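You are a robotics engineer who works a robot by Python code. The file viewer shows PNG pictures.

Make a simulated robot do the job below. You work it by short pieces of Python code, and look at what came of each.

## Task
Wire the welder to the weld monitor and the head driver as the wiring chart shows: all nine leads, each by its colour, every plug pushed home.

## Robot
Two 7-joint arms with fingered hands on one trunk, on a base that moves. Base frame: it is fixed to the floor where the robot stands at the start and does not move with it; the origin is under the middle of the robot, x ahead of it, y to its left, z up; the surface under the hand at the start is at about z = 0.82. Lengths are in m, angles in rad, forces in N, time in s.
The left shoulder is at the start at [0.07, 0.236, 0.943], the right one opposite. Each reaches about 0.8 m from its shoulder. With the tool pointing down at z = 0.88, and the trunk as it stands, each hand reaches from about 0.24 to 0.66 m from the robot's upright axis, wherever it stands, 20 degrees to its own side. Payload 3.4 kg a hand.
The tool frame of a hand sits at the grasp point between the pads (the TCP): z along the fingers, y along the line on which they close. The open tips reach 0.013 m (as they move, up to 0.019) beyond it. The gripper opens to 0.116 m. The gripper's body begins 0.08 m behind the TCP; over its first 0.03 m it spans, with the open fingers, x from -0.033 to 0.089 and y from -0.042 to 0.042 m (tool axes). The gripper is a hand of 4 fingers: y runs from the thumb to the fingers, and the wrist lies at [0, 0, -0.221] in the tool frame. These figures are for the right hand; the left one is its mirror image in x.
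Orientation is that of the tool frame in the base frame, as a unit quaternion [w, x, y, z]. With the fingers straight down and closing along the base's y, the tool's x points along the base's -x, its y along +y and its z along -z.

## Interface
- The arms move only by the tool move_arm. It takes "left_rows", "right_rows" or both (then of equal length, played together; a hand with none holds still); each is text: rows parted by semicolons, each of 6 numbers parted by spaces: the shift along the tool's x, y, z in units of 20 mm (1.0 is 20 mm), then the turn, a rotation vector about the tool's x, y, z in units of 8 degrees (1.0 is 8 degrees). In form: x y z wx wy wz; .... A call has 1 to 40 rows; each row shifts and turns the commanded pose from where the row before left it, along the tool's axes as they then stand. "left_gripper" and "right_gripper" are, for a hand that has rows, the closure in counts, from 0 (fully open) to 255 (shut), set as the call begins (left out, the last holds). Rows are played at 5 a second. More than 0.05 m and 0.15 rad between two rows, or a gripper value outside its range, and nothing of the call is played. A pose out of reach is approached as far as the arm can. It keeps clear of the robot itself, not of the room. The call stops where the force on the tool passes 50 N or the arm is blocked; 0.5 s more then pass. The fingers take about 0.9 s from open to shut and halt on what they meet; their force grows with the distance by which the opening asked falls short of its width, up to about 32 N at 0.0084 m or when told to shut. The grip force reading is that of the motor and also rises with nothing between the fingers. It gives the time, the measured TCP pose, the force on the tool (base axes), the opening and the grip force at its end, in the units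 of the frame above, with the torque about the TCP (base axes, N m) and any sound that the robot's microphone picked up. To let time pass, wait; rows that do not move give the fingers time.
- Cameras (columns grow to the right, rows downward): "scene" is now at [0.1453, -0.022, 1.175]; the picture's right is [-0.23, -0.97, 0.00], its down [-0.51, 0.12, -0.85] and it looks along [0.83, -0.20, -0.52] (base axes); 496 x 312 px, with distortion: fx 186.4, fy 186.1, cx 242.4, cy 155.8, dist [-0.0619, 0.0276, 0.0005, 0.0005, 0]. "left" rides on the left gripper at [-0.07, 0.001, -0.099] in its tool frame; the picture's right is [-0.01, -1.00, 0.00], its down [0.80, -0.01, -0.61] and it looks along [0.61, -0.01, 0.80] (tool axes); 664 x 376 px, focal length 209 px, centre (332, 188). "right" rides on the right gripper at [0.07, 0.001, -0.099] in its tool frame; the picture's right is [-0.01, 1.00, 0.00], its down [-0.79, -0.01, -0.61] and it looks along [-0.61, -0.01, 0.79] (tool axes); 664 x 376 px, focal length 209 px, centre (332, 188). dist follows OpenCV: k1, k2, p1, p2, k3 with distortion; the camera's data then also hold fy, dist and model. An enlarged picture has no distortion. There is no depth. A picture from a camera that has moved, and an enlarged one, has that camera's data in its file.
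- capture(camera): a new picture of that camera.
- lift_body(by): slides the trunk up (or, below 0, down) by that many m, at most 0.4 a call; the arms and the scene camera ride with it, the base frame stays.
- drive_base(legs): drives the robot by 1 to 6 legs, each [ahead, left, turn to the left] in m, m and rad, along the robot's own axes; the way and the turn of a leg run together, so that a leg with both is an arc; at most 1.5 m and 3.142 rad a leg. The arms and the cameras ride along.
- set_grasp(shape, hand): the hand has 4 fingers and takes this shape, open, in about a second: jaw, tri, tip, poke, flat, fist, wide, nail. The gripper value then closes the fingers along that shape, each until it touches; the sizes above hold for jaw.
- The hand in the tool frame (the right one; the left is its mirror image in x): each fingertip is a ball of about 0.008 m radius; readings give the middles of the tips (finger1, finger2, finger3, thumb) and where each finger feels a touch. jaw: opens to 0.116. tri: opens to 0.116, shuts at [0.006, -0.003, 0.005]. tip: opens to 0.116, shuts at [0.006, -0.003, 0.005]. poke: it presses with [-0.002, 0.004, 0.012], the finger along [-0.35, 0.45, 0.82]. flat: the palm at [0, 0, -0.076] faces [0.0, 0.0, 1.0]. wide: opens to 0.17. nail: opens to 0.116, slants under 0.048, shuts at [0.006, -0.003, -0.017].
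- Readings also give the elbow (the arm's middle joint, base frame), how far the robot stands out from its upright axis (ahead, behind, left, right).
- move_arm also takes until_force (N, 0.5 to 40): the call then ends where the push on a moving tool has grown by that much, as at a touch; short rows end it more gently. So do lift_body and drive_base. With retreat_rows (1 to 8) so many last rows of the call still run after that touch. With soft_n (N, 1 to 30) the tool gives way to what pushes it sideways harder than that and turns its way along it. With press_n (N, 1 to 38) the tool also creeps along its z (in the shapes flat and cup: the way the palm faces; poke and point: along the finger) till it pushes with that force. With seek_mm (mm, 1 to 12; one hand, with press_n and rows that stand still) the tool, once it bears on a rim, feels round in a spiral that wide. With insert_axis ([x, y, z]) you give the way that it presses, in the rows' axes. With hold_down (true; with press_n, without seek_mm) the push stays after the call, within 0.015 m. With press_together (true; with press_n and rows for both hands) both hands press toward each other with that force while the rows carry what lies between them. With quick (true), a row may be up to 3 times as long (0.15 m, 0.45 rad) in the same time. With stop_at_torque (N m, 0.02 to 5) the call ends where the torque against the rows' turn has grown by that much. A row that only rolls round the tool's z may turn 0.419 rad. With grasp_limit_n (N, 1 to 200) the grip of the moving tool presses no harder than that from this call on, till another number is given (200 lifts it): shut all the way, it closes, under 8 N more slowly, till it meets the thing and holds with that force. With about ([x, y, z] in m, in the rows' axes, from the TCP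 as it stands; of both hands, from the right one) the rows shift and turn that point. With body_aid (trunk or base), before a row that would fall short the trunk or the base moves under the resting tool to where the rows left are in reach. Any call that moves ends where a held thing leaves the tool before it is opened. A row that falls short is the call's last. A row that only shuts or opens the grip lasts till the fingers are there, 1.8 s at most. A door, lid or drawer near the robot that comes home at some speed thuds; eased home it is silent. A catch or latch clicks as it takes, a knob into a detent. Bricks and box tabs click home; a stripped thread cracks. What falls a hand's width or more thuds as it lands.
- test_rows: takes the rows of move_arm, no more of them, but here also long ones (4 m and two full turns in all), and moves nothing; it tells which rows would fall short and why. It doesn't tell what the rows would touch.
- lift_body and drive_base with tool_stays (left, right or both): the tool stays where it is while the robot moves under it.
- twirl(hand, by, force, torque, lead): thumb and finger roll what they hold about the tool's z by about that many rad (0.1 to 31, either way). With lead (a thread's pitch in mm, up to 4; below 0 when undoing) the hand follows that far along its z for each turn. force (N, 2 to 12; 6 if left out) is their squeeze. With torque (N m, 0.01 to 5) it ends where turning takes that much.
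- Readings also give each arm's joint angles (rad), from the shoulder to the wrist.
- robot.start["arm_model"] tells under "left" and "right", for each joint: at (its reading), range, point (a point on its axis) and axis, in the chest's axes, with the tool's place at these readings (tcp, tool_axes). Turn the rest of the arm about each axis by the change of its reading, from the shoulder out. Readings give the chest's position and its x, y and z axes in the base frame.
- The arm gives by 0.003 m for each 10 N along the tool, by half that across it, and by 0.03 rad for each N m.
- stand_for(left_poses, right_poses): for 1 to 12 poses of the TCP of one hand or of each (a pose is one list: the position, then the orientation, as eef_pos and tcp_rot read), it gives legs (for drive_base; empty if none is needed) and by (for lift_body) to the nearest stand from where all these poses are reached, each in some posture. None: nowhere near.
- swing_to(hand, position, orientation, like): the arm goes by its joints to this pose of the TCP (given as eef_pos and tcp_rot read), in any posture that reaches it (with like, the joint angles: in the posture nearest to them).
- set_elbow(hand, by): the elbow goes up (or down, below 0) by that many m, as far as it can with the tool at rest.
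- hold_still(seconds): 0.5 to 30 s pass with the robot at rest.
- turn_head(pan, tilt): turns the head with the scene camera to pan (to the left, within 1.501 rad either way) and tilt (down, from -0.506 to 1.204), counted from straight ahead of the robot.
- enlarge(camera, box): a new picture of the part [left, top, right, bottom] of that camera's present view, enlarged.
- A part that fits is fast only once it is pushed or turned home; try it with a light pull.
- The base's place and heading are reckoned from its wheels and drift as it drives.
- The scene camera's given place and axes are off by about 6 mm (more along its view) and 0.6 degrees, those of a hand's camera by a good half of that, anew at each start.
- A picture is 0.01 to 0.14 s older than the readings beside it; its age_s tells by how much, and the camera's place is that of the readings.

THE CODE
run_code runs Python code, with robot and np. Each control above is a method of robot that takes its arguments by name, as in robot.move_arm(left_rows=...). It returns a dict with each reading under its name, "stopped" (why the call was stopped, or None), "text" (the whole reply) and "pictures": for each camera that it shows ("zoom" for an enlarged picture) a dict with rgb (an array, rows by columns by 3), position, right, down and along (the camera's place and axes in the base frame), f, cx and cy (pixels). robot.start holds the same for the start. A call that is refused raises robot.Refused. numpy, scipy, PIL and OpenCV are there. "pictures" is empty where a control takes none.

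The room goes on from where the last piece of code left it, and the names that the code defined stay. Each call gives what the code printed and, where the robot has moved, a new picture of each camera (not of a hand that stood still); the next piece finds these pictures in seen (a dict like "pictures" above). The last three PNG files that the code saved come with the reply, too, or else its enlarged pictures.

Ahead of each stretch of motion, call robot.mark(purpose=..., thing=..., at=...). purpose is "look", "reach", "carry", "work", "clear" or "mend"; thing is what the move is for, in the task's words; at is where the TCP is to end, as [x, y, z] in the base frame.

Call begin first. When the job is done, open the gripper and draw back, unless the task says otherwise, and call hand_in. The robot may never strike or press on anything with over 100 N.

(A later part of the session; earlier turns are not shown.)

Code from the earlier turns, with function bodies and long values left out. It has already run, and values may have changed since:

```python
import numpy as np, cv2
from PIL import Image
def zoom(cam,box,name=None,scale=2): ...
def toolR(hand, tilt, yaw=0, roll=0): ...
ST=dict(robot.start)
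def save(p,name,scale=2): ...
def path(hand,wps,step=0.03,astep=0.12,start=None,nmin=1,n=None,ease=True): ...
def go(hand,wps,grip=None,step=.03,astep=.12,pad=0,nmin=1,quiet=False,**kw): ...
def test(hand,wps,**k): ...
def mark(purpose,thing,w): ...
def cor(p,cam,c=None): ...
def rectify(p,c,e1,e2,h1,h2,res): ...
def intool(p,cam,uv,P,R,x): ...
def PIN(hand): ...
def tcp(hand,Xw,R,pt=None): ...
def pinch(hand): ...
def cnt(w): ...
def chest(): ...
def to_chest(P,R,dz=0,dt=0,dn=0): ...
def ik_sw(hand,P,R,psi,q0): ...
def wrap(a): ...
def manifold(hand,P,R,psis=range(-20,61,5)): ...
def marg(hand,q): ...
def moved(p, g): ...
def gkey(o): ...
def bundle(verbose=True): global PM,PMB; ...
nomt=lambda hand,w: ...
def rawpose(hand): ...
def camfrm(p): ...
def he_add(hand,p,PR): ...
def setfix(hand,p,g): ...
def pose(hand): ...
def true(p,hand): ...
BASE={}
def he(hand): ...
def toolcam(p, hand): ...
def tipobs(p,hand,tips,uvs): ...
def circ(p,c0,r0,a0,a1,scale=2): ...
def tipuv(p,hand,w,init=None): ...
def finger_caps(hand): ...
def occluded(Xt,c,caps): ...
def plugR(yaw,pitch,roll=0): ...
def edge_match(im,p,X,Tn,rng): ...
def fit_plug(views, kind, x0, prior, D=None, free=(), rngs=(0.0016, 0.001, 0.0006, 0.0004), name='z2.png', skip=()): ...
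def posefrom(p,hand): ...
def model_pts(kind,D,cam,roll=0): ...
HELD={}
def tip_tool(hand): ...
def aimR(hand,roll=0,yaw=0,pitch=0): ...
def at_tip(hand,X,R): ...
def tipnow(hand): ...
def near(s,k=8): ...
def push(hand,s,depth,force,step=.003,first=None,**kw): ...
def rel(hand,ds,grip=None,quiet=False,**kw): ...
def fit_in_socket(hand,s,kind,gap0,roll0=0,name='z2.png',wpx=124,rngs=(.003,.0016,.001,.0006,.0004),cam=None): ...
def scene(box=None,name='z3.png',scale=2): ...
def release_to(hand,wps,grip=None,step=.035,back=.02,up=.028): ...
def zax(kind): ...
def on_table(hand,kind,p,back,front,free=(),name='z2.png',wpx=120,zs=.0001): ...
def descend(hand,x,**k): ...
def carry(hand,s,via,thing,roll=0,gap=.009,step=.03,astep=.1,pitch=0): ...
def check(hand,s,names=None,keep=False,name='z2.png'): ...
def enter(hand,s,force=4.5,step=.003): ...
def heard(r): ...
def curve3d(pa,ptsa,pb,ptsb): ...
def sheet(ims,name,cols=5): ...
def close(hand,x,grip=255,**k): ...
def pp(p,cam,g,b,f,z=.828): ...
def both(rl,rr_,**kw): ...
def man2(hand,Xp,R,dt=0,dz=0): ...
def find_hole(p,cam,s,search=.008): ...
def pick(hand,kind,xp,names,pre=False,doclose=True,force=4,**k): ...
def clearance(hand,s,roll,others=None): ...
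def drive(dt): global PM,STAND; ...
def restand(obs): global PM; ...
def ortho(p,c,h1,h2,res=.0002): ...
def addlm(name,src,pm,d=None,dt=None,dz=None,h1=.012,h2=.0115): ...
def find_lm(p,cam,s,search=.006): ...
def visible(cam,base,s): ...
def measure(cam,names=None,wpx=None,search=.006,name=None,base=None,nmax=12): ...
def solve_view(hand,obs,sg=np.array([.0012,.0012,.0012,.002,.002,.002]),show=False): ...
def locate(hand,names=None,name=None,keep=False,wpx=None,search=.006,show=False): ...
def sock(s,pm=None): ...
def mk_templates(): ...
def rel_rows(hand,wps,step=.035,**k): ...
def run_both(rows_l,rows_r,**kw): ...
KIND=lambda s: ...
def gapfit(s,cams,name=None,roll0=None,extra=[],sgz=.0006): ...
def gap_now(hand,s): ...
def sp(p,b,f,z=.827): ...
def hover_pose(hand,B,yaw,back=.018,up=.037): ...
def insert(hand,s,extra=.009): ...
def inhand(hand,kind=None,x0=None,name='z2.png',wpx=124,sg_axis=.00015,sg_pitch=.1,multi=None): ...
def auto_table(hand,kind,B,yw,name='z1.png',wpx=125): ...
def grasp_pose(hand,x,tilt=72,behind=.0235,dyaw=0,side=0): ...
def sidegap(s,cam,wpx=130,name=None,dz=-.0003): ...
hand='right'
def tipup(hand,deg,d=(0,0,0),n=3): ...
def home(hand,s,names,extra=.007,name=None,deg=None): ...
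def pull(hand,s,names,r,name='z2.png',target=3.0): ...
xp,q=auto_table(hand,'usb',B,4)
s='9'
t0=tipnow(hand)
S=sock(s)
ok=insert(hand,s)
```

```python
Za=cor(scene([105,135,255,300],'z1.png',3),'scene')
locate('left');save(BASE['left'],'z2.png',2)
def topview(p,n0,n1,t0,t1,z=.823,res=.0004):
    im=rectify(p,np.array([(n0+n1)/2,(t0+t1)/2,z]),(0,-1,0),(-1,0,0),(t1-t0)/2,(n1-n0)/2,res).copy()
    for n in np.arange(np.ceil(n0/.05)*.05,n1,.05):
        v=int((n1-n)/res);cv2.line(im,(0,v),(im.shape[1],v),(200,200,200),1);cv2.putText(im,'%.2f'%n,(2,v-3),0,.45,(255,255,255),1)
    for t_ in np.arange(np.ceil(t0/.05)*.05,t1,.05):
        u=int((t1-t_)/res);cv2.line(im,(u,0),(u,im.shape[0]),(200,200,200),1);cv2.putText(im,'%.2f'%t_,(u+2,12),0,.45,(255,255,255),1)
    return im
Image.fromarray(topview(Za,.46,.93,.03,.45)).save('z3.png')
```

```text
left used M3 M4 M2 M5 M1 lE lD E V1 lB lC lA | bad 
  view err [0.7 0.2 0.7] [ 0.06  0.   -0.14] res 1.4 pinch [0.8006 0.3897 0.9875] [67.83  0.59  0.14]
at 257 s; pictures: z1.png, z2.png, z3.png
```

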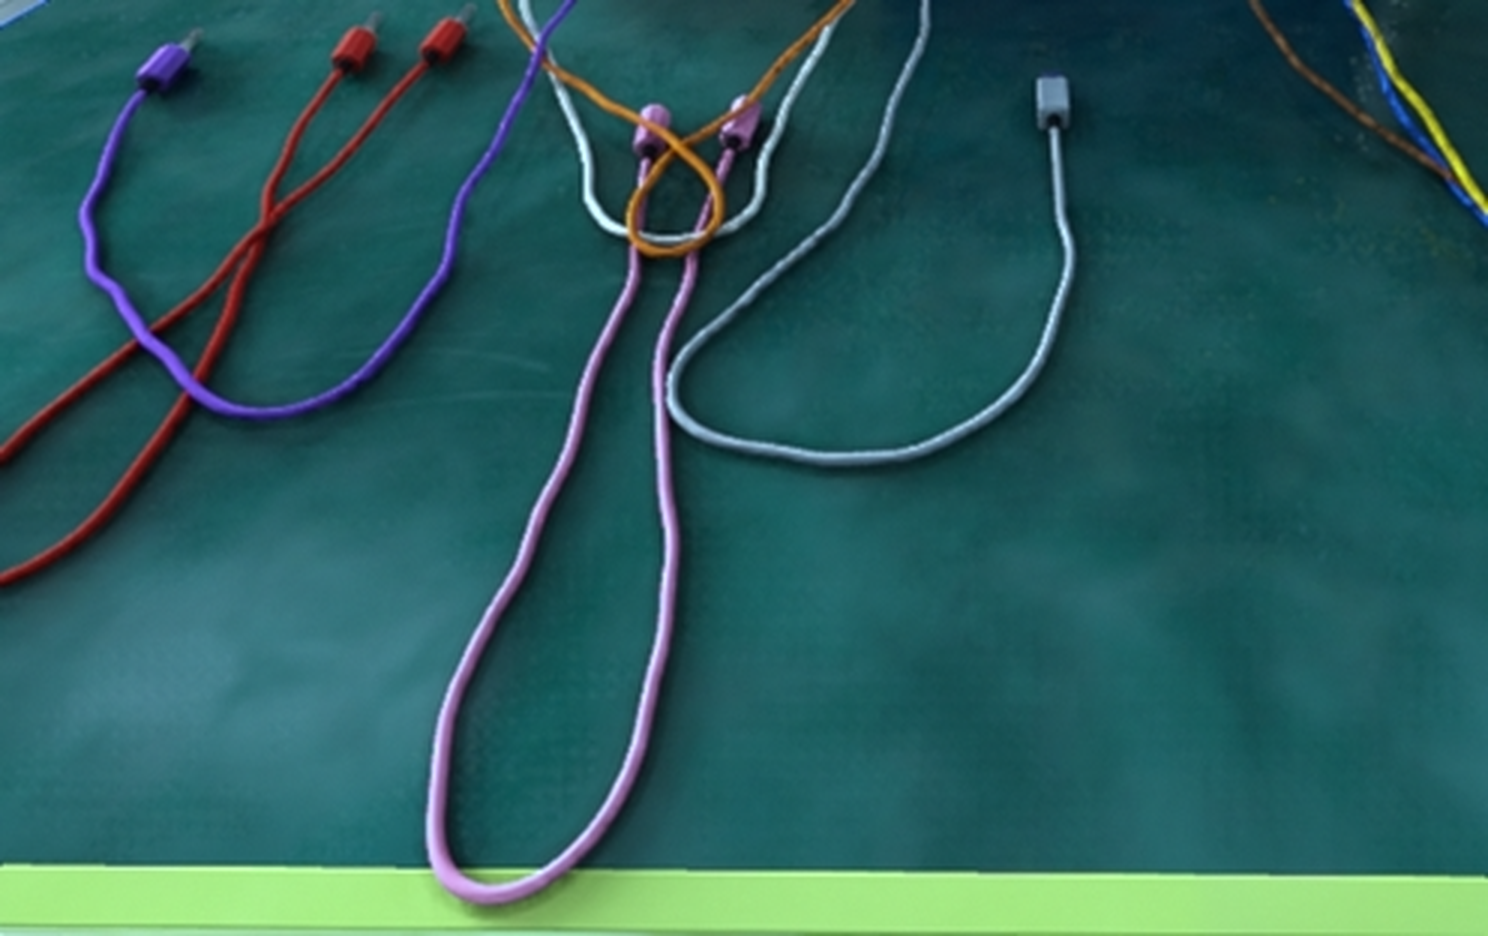

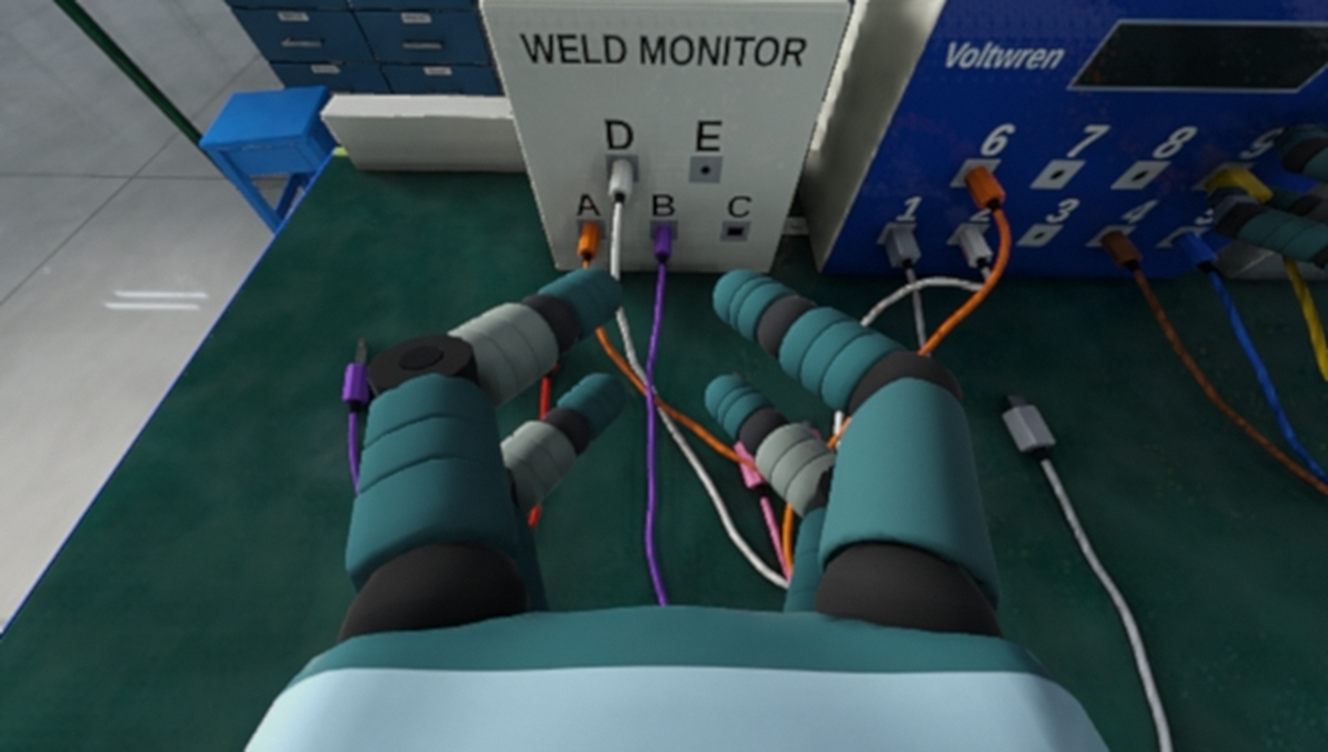

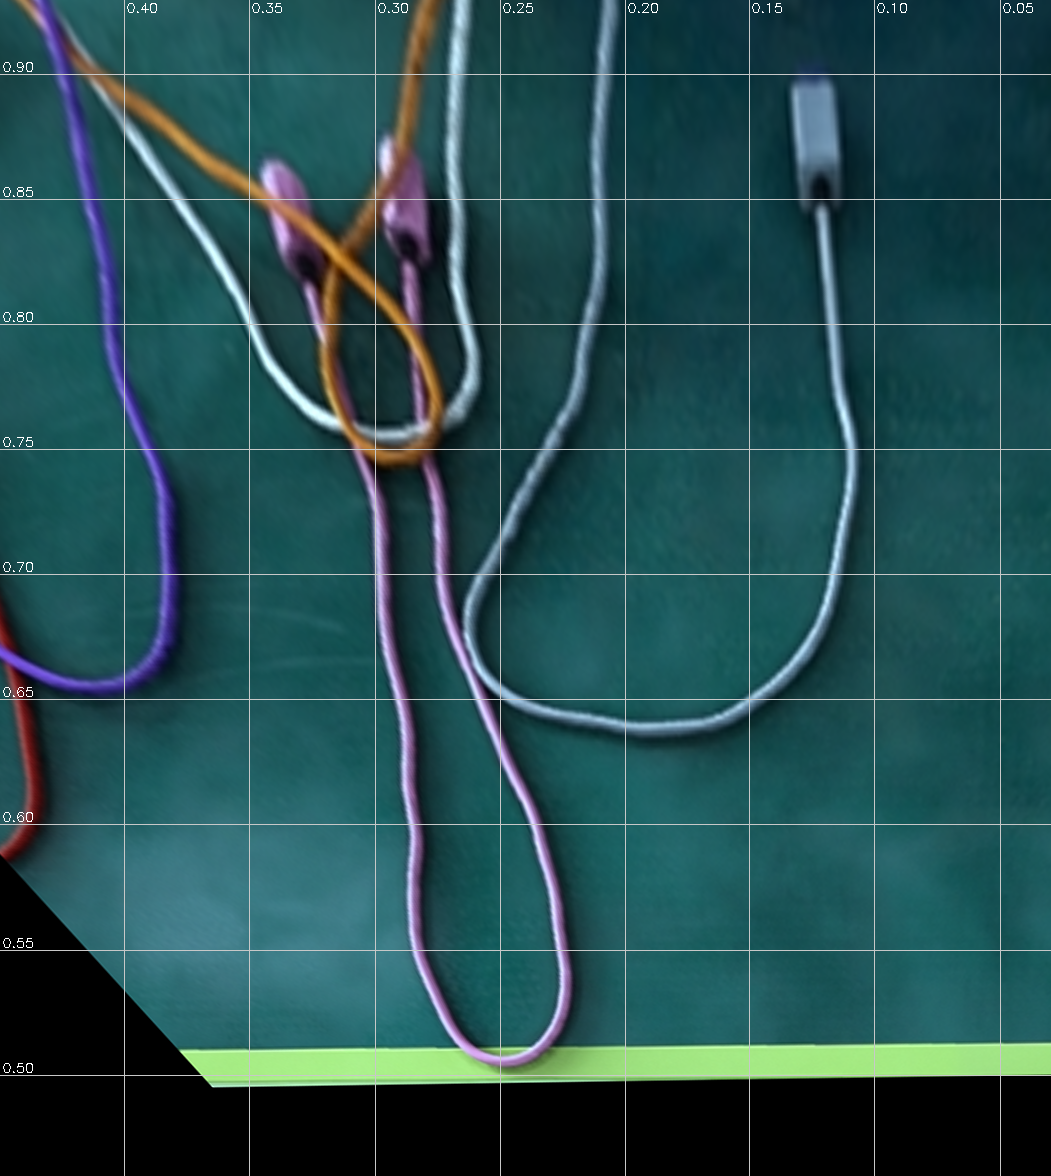

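```python
print([ (j['range']) for j in robot.start['arm_model']['right']['joints']] if 'joints' in robot.start['arm_model']['right'] else robot.start['arm_model']['right'])
for dt in (0,.06,.1):
  for nm,X,yw in (('R',[.832,.284,.828],11),('R',[.832,.284,.828],22),('L',[.824,.327,.828],14),('L',[.824,.327,.828],35)):
    print(dt,nm,yw,man2('right',np.array(X),toolR('right',72,yw),dt=dt))
  print(dt,'K',man2('right',sock('K')-[.022,0,0],toolR('right',74,0),dt=dt))
  for yw in (-60,-75,-90):
    print(dt,'loop',yw,man2('left',np.array([.751,.293,.830]),toolR('left',62,yw),dt=dt))
```

```text
{'at': [2.48064, 0.61226, -1.8113, 1.35368, -0.89396, 2.01044, 2.37592], 'range': [[-1.15192, 2.96706], [-0.40143, 2.56563], [-2.56563, 2.56563], [0.03491, 2.51327], [-2.86234, 2.86234], [-2.00713, 2.00713], [-3.00197, 3.00197]], 'point': [[0.0676, -0.1692, 0.0003], [0.0676, -0.2361, 0.0003], [0.1087, -0.2832, 0.0534], [0.2197, -0.3705, 0.1858], [0.2912, -0.3281, 0.2437], [0.4203, -0.1935, 0.332], [0.4205, -0.1935, 0.277]], 'axis': [[0.0, -1.0, 0.0], [0.7909, 0.0, -0.6119], [0.5007, -0.5747, 0.6473], [-0.6844, 0.1949, 0.7025], [0.6253, 0.6523, 0.4282], [-0.7209, 0.693, -0.003], [0.0042, 0.0, -1.0]], 'slides': [False, False, False, False, False, False, False], 'tcp': [0.4212, -0.1935, 0.1106], 'tool_axes': [[-1.0, 0.0, -0.0042], [0.0, 1.0, 0.0], [0.0042, 0.0, -1.0]]}
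0 R 11 -20:z0.85/m-0.19 -10:z0.88/m-0.06 0:z0.91/m0.06 10:z0.93/m0.19 20:z0.96/m0.18 30:z0.99/m0.15 40:z1.01/m0.11 50:z1.03/m0.06
0 R 22 -20:z0.85/m-0.10 -10:z0.88/m-0.00 0:z0.91/m0.09 10:z0.94/m0.18 20:z0.97/m0.27 30:z0.99/m0.29 40:z1.02/m0.24 50:z1.04/m0.19
0 L 14 -20:z0.86/m-0.18 -10:z0.88/m-0.06 0:z0.91/m0.06 10:z0.93/m0.06 20:z0.95/m0.05 30:z0.98/m0.02 40:z1.00/m-0.01 50:z1.01/m-0.05
0 L 35 -20:z0.85/m0.01 -10:z0.88/m0.09 0:z0.91/m0.15 10:z0.94/m0.22 20:z0.96/m0.28 30:z0.99/m0.27 40:z1.01/m0.23 50:z1.03/m0.17
0 K -20:z0.89/m0.57 -10:z0.92/m0.64 0:z0.95/m0.70 10:z0.98/m0.59 20:z1.00/m0.32 30:z1.03/m0.09 40:z1.05/m-0.10 50:z1.07/m-0.26
0 loop -60 -20:z0.85/m0.49 -10:z0.88/m0.49 0:z0.92/m0.49 10:z0.96/m-0.12 20:z1.00/m-0.36 30:z1.04/m-0.30 40:z1.07/m-0.30 50:z1.10/m-0.30
0 loop -75 -20:z0.85/m0.55 -10:z0.89/m0.45 0:z0.92/m0.34 10:z0.96/m0.20 20:z0.99/m-0.08 30:z1.03/m-0.30 40:z1.06/m-0.30 50:z1.08/m-0.30
0 loop -90 -20:z0.86/m0.32 -10:z0.89/m0.22 0:z0.92/m0.12 10:z0.96/m0.01 20:z0.99/m-0.11 30:z1.01/m-0.30 40:z1.04/m-0.30 50:z1.06/m-0.30
0.06 R 11 -20:z0.84/m-0.16 -10:z0.87/m-0.05 0:z0.91/m0.07 10:z0.94/m0.18 20:z0.97/m0.28 30:z1.00/m0.37 40:z1.03/m0.32 50:z1.05/m0.26
0.06 R 22 -20:z0.84/m-0.07 -10:z0.87/m0.01 0:z0.91/m0.10 10:z0.94/m0.17 20:z0.98/m0.24 30:z1.01/m0.30 40:z1.04/m0.36 50:z1.06/m0.37
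0.06 L 14 -20:z0.85/m-0.16 -10:z0.88/m-0.05 0:z0.91/m0.07 10:z0.94/m0.18 20:z0.97/m0.28 30:z0.99/m0.25 40:z1.02/m0.21 50:z1.04/m0.16
0.06 L 35 -20:z0.84/m0.05 -10:z0.87/m0.10 0:z0.91/m0.15 10:z0.94/m0.20 20:z0.97/m0.23 30:z1.00/m0.26 40:z1.03/m0.27 50:z1.06/m0.27
0.06 K -20:z0.90/m0.77 -10:z0.92/m0.86 0:z0.95/m0.83 10:z0.97/m0.52 20:z1.00/m0.25 30:z1.02/m0.02 40:z1.04/m-0.17 50:z1.06/m-0.34
0.06 loop -60 -20:z0.84/m-1.10 -10:z0.88/m-0.74 0:z0.92/m-0.12 10:z0.96/m0.41 20:z1.00/m0.42 30:z1.04/m0.18 40:z1.07/m-0.30 50:z1.10/m-0.30
0.06 loop -75 -20:z0.85/m-0.93 -10:z0.89/m-0.61 0:z0.92/m-0.19 10:z0.96/m0.20 20:z1.00/m0.15 30:z1.03/m-0.30 40:z1.06/m-0.30 50:z1.09/m-0.30
0.06 loop -90 -20:z0.86/m-0.76 -10:z0.89/m-0.52 0:z0.92/m-0.24 10:z0.96/m0.03 20:z0.99/m-0.04 30:z1.02/m-0.30 40:z1.05/m-0.30 50:z1.07/m-0.30
0.1 R 11 -20:z0.84/m-0.14 -10:z0.87/m-0.03 0:z0.91/m0.07 10:z0.94/m0.17 20:z0.98/m0.27 30:z1.01/m0.35 40:z1.04/m0.43 50:z1.06/m0.38
0.1 R 22 -20:z0.83/m-0.04 -10:z0.87/m0.03 0:z0.91/m0.10 10:z0.94/m0.17 20:z0.98/m0.22 30:z1.01/m0.27 40:z1.04/m0.31 50:z1.07/m0.34
0.1 L 14 -20:z0.84/m-0.15 -10:z0.87/m-0.04 0:z0.91/m0.07 10:z0.94/m0.17 20:z0.97/m0.27 30:z1.00/m0.36 40:z1.03/m0.34 50:z1.06/m0.28
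0.1 L 35 -20:z0.84/m0.08 -10:z0.87/m0.12 0:z0.91/m0.16 10:z0.94/m0.19 20:z0.98/m0.21 30:z1.01/m0.22 40:z1.04/m0.21 50:z1.07/m0.18
0.1 K -20:z0.90/m0.94 -10:z0.93/m1.05 0:z0.95/m0.80 10:z0.97/m0.50 20:z0.99/m0.23 30:z1.01/m-0.00 40:z1.03/m-0.20 50:z1.05/m-0.30
0.1 loop -60 -20:z0.84/m-0.97 -10:z0.88/m-0.66 0:z0.92/m-0.21 10:z0.96/m0.22 20:z1.00/m0.39 30:z1.04/m0.36 40:z1.07/m-0.30 50:z1.10/m-0.30
0.1 loop -75 -20:z0.85/m-0.86 -10:z0.89/m-0.58 0:z0.92/m-0.23 10:z0.96/m0.11 20:z1.00/m0.24 30:z1.03/m-0.30 40:z1.06/m-0.30 50:z1.09/m-0.30
0.1 loop -90 -20:z0.86/m0.50 -10:z0.89/m0.40 0:z0.92/m0.29 10:z0.96/m0.16 20:z0.99/m0.02 30:z1.02/m-0.30 40:z1.05/m-0.30 50:z1.07/m-0.30
at 257 s; pictures: none, as the robot has not moved
```

```python
RL=toolR('left',62,-75);aL=plugR(np.radians(-75),0)[:,0]
XL=np.array([.748,.292,.828]);PL=tcp('left',XL-aL*.02+[0,0,.045],RL)
RR=toolR('right',72,12);PR=tcp('right',[.84,.13,.93],RR)
P0,R0=pose('right')
rr_=rel_rows('right',[(P0+[-.02,0,.028],R0,.018),(np.array([.91,.05,.975]),RR),(PR,RR)])
rl=path('left',[(tcp('left',[.765,.345,.93],toolR('left',65,-42)),toolR('left',65,-42)),(PL,RL,.02)],astep=.11)
print(len(rl),len(rr_))
print(robot.test_rows(**both(rl,rr_))['text'])
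```

```text
14 11
every row is in reach
left fingertips at the last pose, as now bent (base frame): [[0.821, 0.046, 0.907], [0.822, 0.063, 0.873], [0.78, 0.065, 0.873], [0.78, 0.048, 0.907]]
right fingertips at the last pose, as now bent (base frame): [[0.846, -0.144, 0.968], [0.834, -0.151, 0.932], [0.837, -0.126, 0.932], [0.846, -0.135, 0.968]]
at 257 s; pictures: scene
```

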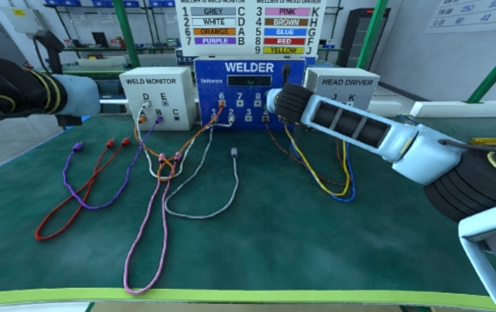

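```python
Zs0=cor(scene([140,145,200,195]),'scene')
mark('reach','white and orange cords lying over the pink plugs',PL)
r=run_both(rl,rr_,right_gripper=cnt(.026));HELD.pop('right',None)
locate('right')
try: locate('left')
except Exception as e: print('no fix',e)
save(BASE['left'],'z1.png',2);save(BASE['right'],'z2.png',2);save(Zs0,'z3.png',2)
```

```text
left P [0.7427 0.3052 0.8928] tilt/yaw/roll [ 62.27 -74.92   0.02] F [-0.6 -0.7  0.4] w 0.026 gf 0.1 elb [0.41 0.59 0.91] t 261.5
right P [0.8409 0.1295 0.9517] tilt/yaw/roll [71.99 12.16  0.21] F [-0.6  0.5  0. ] w 0.0272 gf 0.1 elb [ 0.59 -0.22  0.99] t 261.5
["left joints allow a turn about the tool's z of: [0.524, -5.585]", "right joints allow a turn about the tool's z of: [3.491, -3.665]"]
[1.574, 1.347, -1.272, 1.772, -0.663, 1.157, -2.515] [1.909, 0.363, -1.522, 1.838, -2.449, 1.337, -0.157]
right used l7 l6 l8 7 Q2 8 l2 l3 l9 l1 l4 3 | bad 
  view err [-1.7  1.7 -0.1] [ 0.08 -0.02 -0.02] res 0.6 pinch [0.8389 0.1301 0.9319] [72.06 11.94  0.16]
left used  | bad 
  view err [0. 0. 0.] [0. 0. 0.] res 0.0 pinch [0.7416 0.3102 0.8732] [ 62.27 -74.85  -0.02]
at 261 s; pictures: scene, right, left, z1.png, z2.png, z3.png
```

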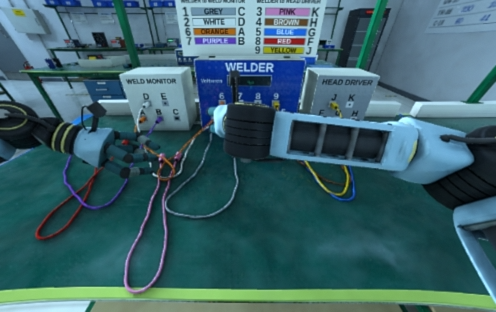

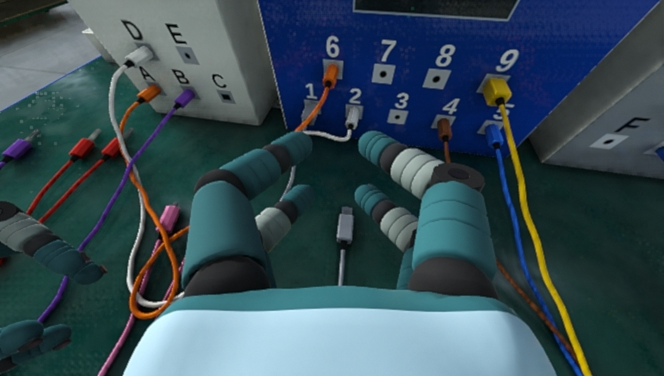

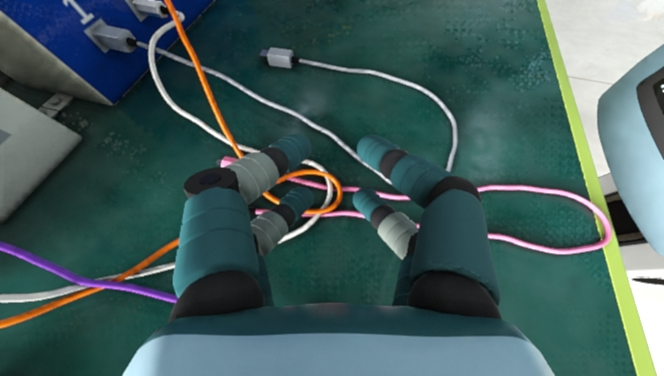

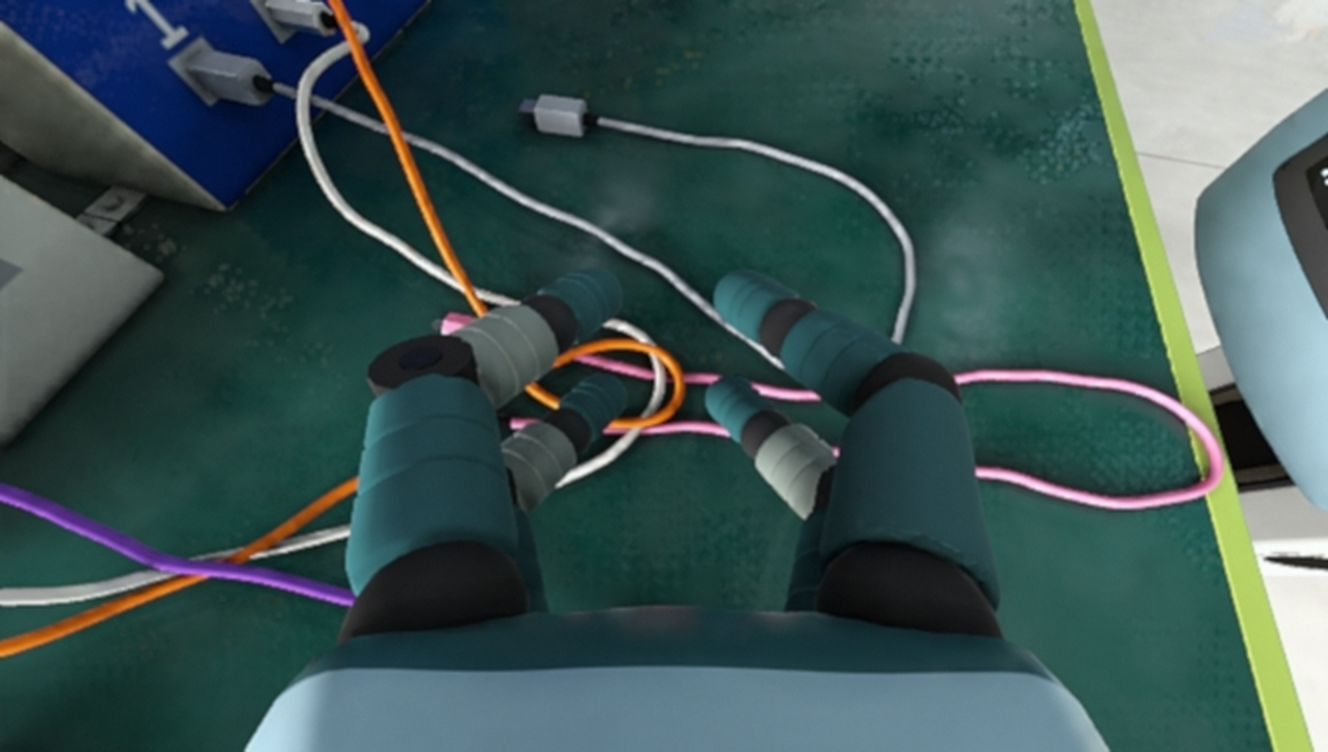

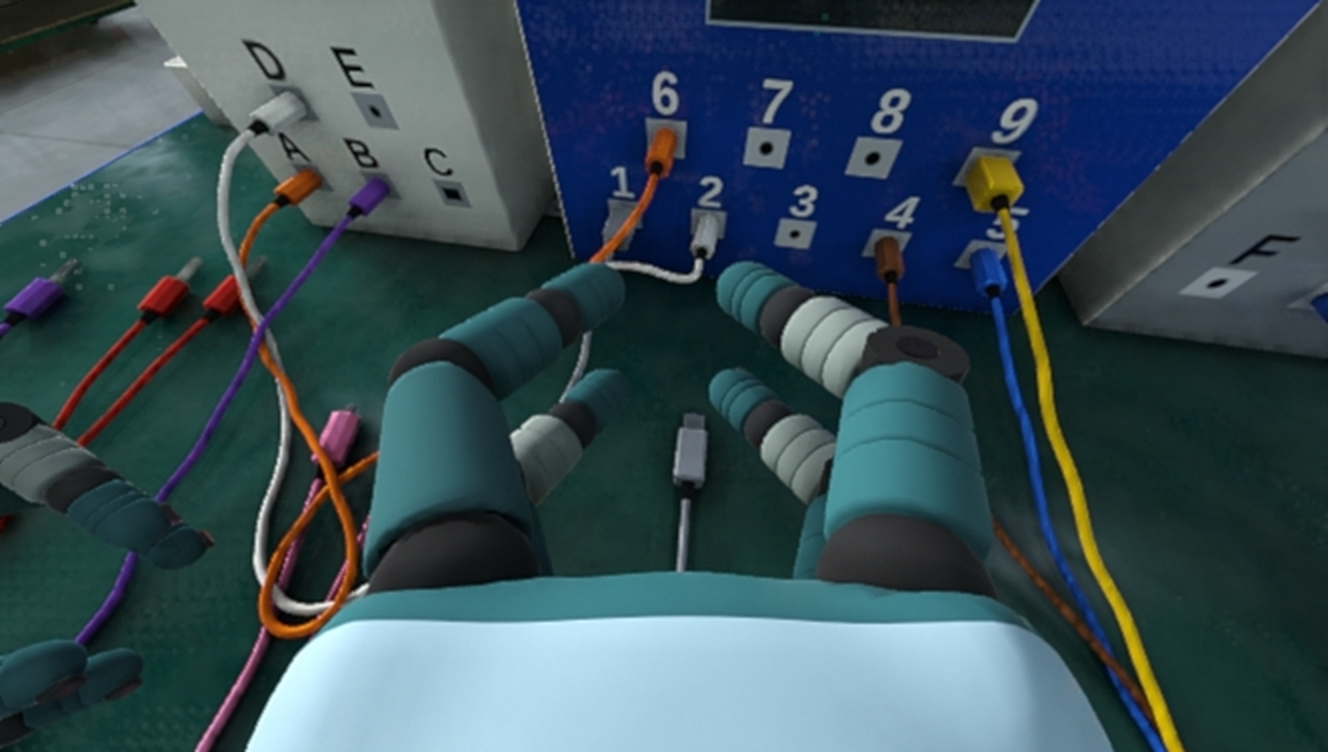

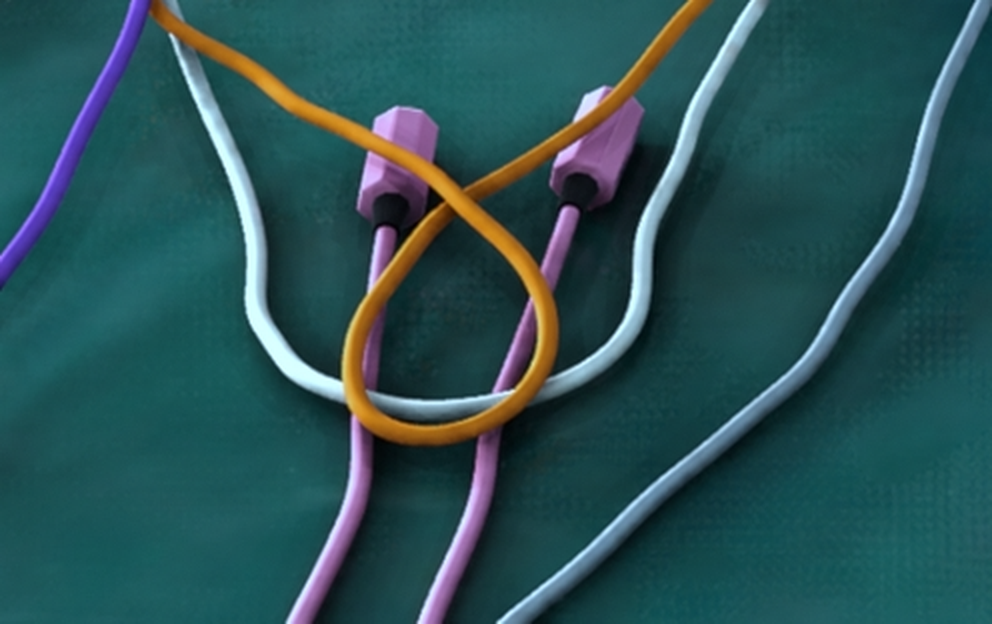

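```python
Zl=true(zoom('left',[277,150,387,240],'z1.png'),'left')
Zr=true(zoom('right',[110,230,220,330],'z2.png'),'right')
```

```text
at 261 s; pictures: z1.png, z2.png
```

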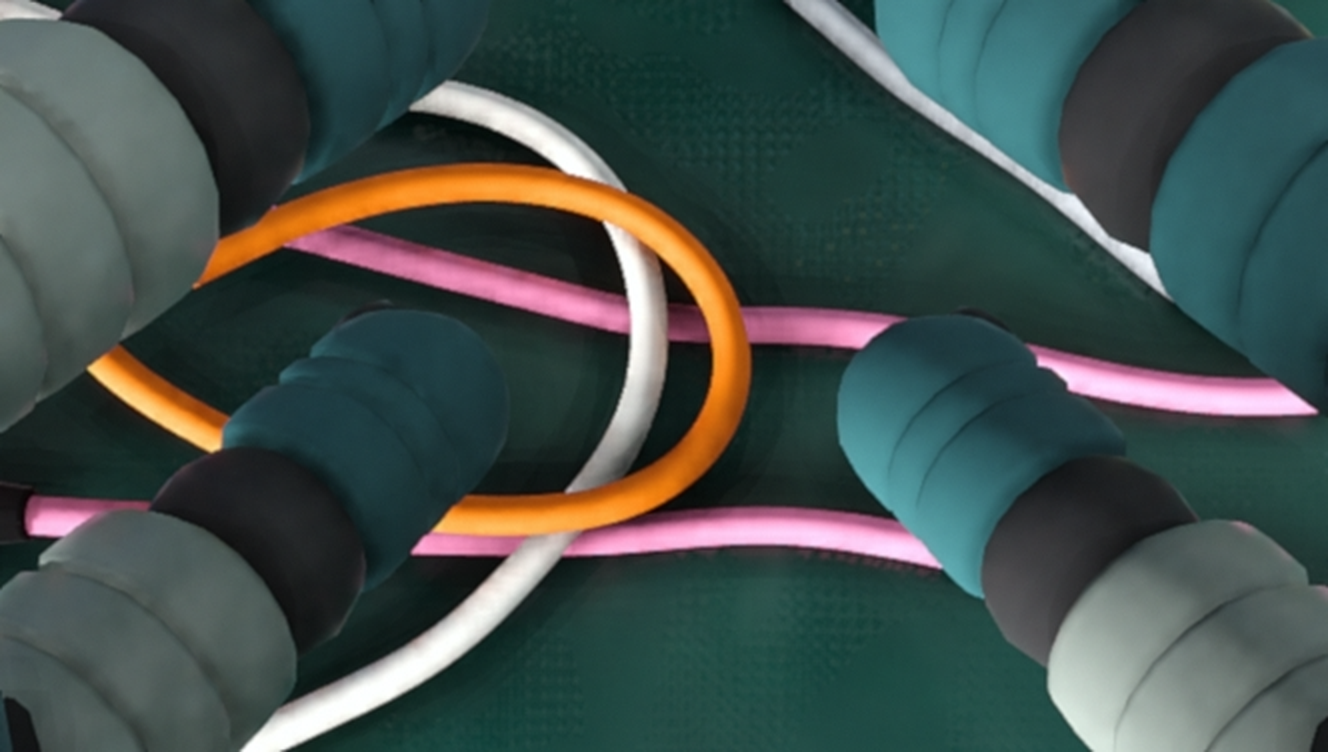

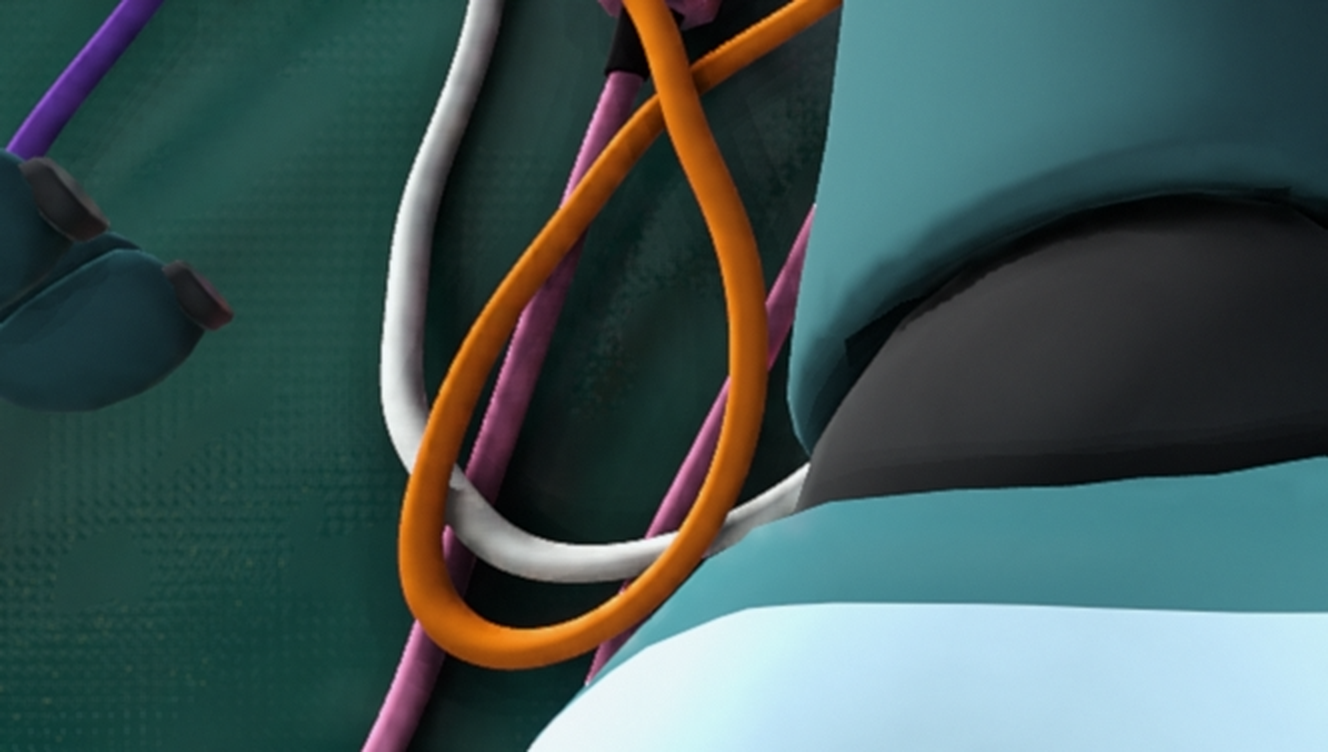

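```python
print('white');wl=[(560,150),(625,230),(648,320),(635,410),(590,485),(530,560),(440,645)]
ws=[(648,235),(640,300),(610,355),(560,385),(490,403),(430,408),(370,402),(310,382),(268,340),(254,290)]
curve3d(Zl,wl,Zs0,ws)
print('orange');ol=[(300,220),(480,182),(620,205),(710,280),(731,360),(705,440),(630,497),(500,513)]
os_=[(465,205),(510,250),(540,300),(545,355),(525,397),(480,427),(430,436),(385,428),(357,400),(352,355),(370,305),(410,250),(445,213)]
curve3d(Zl,ol,Zs0,os_)
print('pinkR');curve3d(Zl,[(400,258),(560,305),(800,326)],Zs0,[(568,212),(545,280),(520,345),(500,395),(488,440),(482,500),(455,555)])
print('pinkL');curve3d(Zl,[(60,514),(470,545),(700,531),(850,533)],Zs0,[(385,230),(378,280),(372,370),(362,430),(358,490),(335,540),(300,610)])
print('right view: white');curve3d(Zr,[(480,520),(560,562),(640,555)],Zs0,ws);print('orange');curve3d(Zr,[(430,590),(500,648),(600,625)],Zs0,os_)
```

```text
white
(560, 150) [0.7681 0.2628 0.8242] 0.1
(625, 230) [0.7576 0.2715 0.8255] 0.0
(648, 320) [0.7519 0.2822 0.8267] 0.0
(635, 410) [0.7502 0.2932 0.8274] 0.0
(590, 485) [0.7526 0.3023 0.8262] 0.1
(530, 560) [0.7521 0.3194 0.8538] 0.0
(440, 645) [0.7621 0.3234 0.8279] 0.0
orange
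(300, 220) [0.7896 0.2856 0.837 ] 0.0
(480, 182) [0.7664 0.288  0.8609] 0.0
(620, 205) [0.7528 0.288  0.8634] 0.0
(710, 280) [0.7464 0.2762 0.8281] 0.0
(731, 360) [0.74   0.2953 0.8522] 0.1
(705, 440) [0.7412 0.299  0.8398] 0.0
(630, 497) [0.7476 0.3039 0.8309] 0.4
(500, 513) [0.7642 0.3023 0.807 ] 0.1
pinkR
(400, 258) [0.7815 0.2814 0.8243] 0.0
(560, 305) [0.7626 0.2811 0.8221] 0.0
(800, 326) [0.7356 0.2759 0.8216] 0.1
pinkL
(60, 514) [0.8049 0.3209 0.8275] 0.1
(470, 545) [0.764  0.3104 0.8199] 0.1
(700, 531) [0.7402 0.3026 0.8216] 0.1
(850, 533) [0.7246 0.2986 0.8224] 0.1
right view: white
(480, 520) [0.7526 0.3029 0.8262] 0.1
(560, 562) [0.7507 0.289  0.827 ] 0.1
(640, 555) [0.7534 0.2805 0.8257] 0.1
orange
(430, 590) [0.7449 0.3001 0.8302] 0.1
(500, 648) [0.7412 0.289  0.828 ] 0.1
(600, 625) [0.7456 0.28   0.8261] 0.1
at 261 s; pictures: none, as the robot has not moved
```

```python
hand='left';RL=toolR('left',48,-76);XL=np.array([.7457,.2905,.8285]);aL=plugR(np.radians(-76),0)[:,0]
wps=[(tcp(hand,XL-aL*.002+[0,0,.010],RL),RL,.010),(tcp(hand,XL,RL),RL,.004)]
rr=test(hand,wps,astep=.06);print(man2('left',XL,RL))
if 'every row' in rr['text']:
    mark('reach','white and orange cords lying over the pink plugs',wps[-1][0])
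    r=go(hand,wps,astep=.06,until_force=4,grip=cnt(.024));print(pinch(hand),ST['left_joint angles'])
    Zl=zoom('left',[277,150,387,240],'z1.png');Zr=zoom('right',[110,230,220,330],'z2.png');Zs=scene([140,145,200,195])
```

```text
8 rows: every row is in reach
left fingertips at the last pose, as now bent (base frame): [[0.817, 0.018, 0.857], [0.819, 0.043, 0.828], [0.778, 0.046, 0.828], [0.776, 0.021, 0.857]]
-20:z0.87/m0.66 -10:z0.91/m0.66 0:z0.94/m0.57 10:z0.98/m0.38 20:z1.01/m0.07 30:z1.04/m-0.15 40:z1.07/m-0.31 50:z1.10/m-0.30
left P [0.7475 0.2816 0.8465] tilt/yaw/roll [ 47.76 -75.97   0.03] F [ 0.7 -0.4  2.4] w 0.0238 gf 0.1 elb [0.44 0.57 0.91] t 264.1
['left_touch: [-, [0.0229, 0.0214, 0.0146], [0.0227, -0.0206, 0.014], -]', "left joints allow a turn about the tool's z of: [0.698, -5.585]"]
[0.7453 0.2904 0.8291] [1.632, 1.223, -1.351, 1.794, -0.918, 1.22, -2.353]
at 264 s; pictures: scene, left, z1.png, z2.png, z3.png
```

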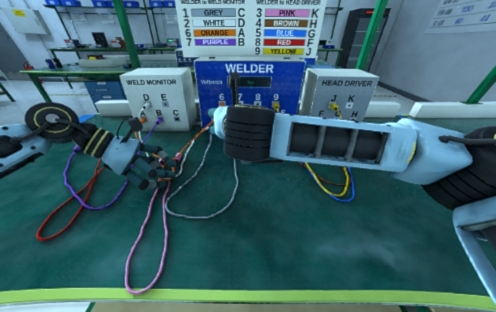

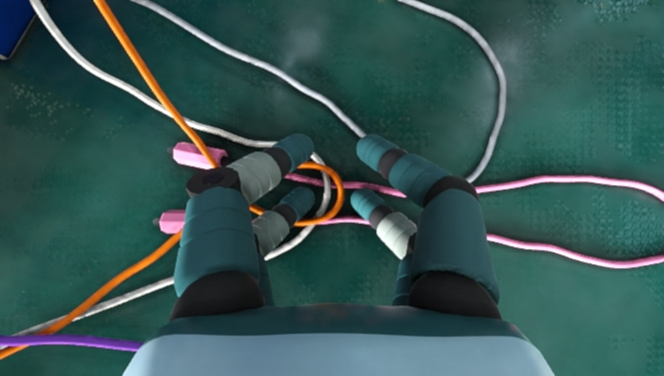

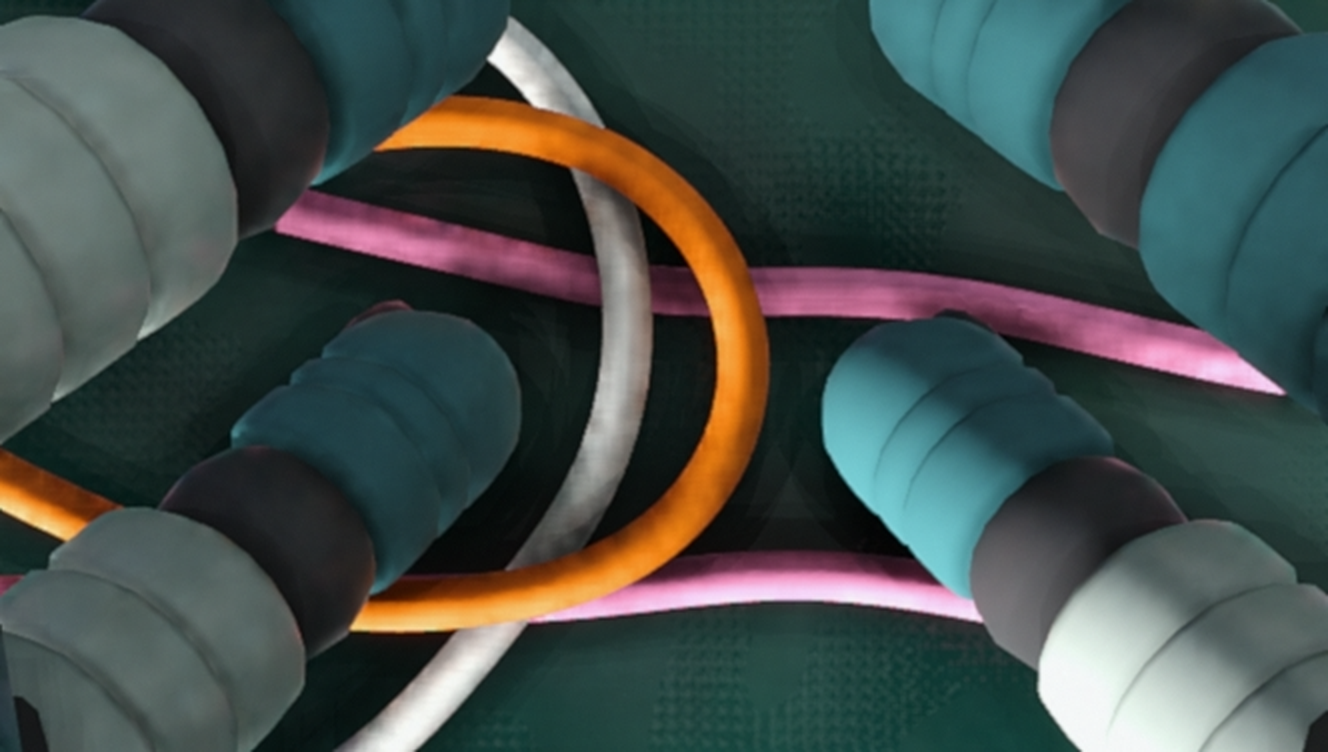

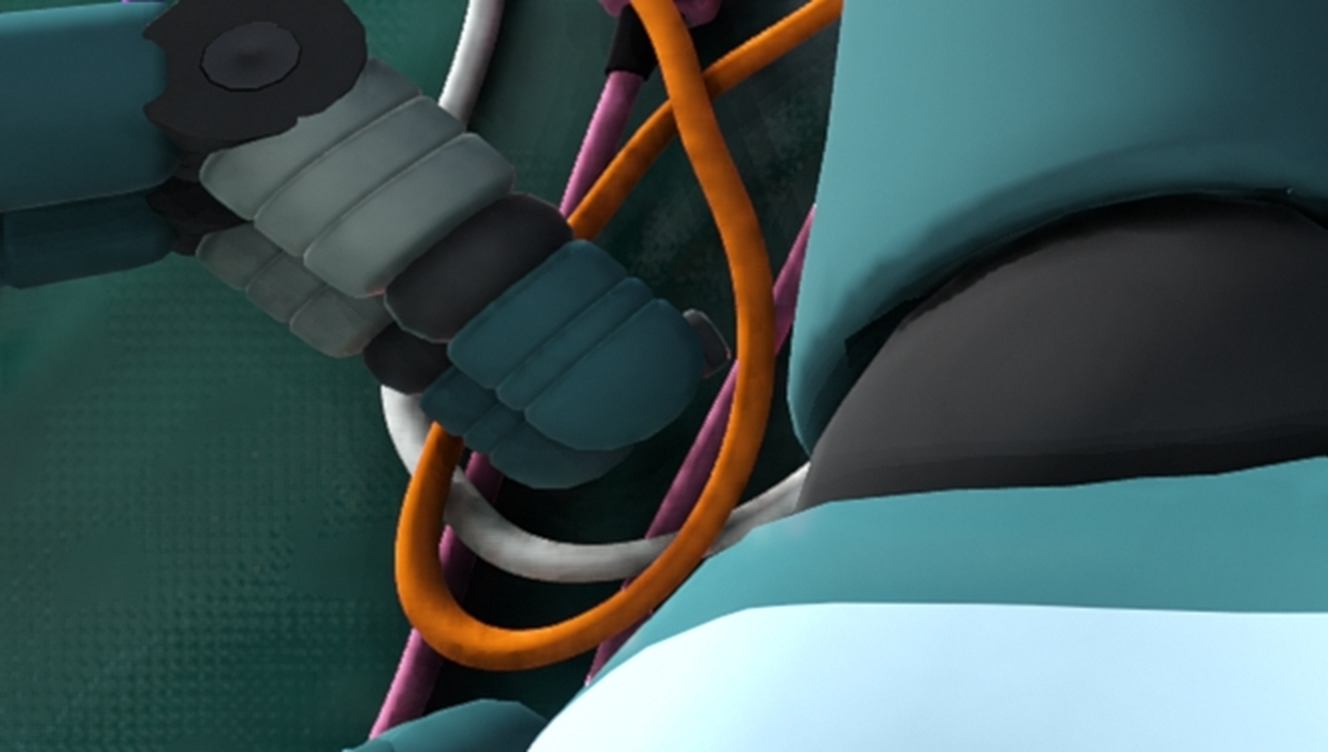

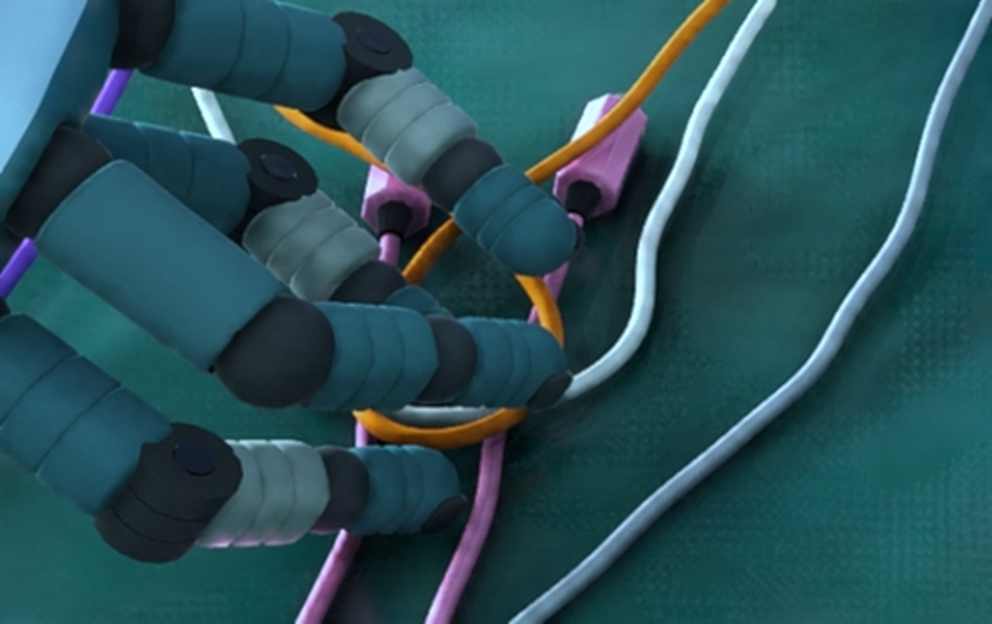

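```python
r=rel(hand,[(0,0,0)]*6,grip=255);print(ST['left_fingertips'])
Zl=zoom('left',[277,150,387,240],'z1.png');Zr=zoom('right',[110,230,220,330],'z2.png');Zs=scene([140,145,200,195])
```

```text
left P [0.749  0.2806 0.8468] tilt/yaw/roll [ 47.73 -76.04   0.06] F [1.3 0.4 4.9] w 0.0 gf 31.7 elb [0.44 0.57 0.91] t 266.4
['left_mean force: [-0.02, 0.51, 5.27]', 'left_touch: [-, [0.0233, 0.0082, 0.0141], [0.0211, -0.0046, 0.0111], -]', 'right_mean force: [-0.09, 0.16, -0.1]', "left joints allow a turn about the tool's z of: [0.698, -5.585]"]
[[-0.0187, 0.007, 0.0056], [0.0186, 0.0072, 0.0059], [0.0186, -0.0062, 0.006], [-0.0184, -0.0006, 0.0045]]
at 269 s; pictures: scene, left, z1.png, z2.png, z3.png
```

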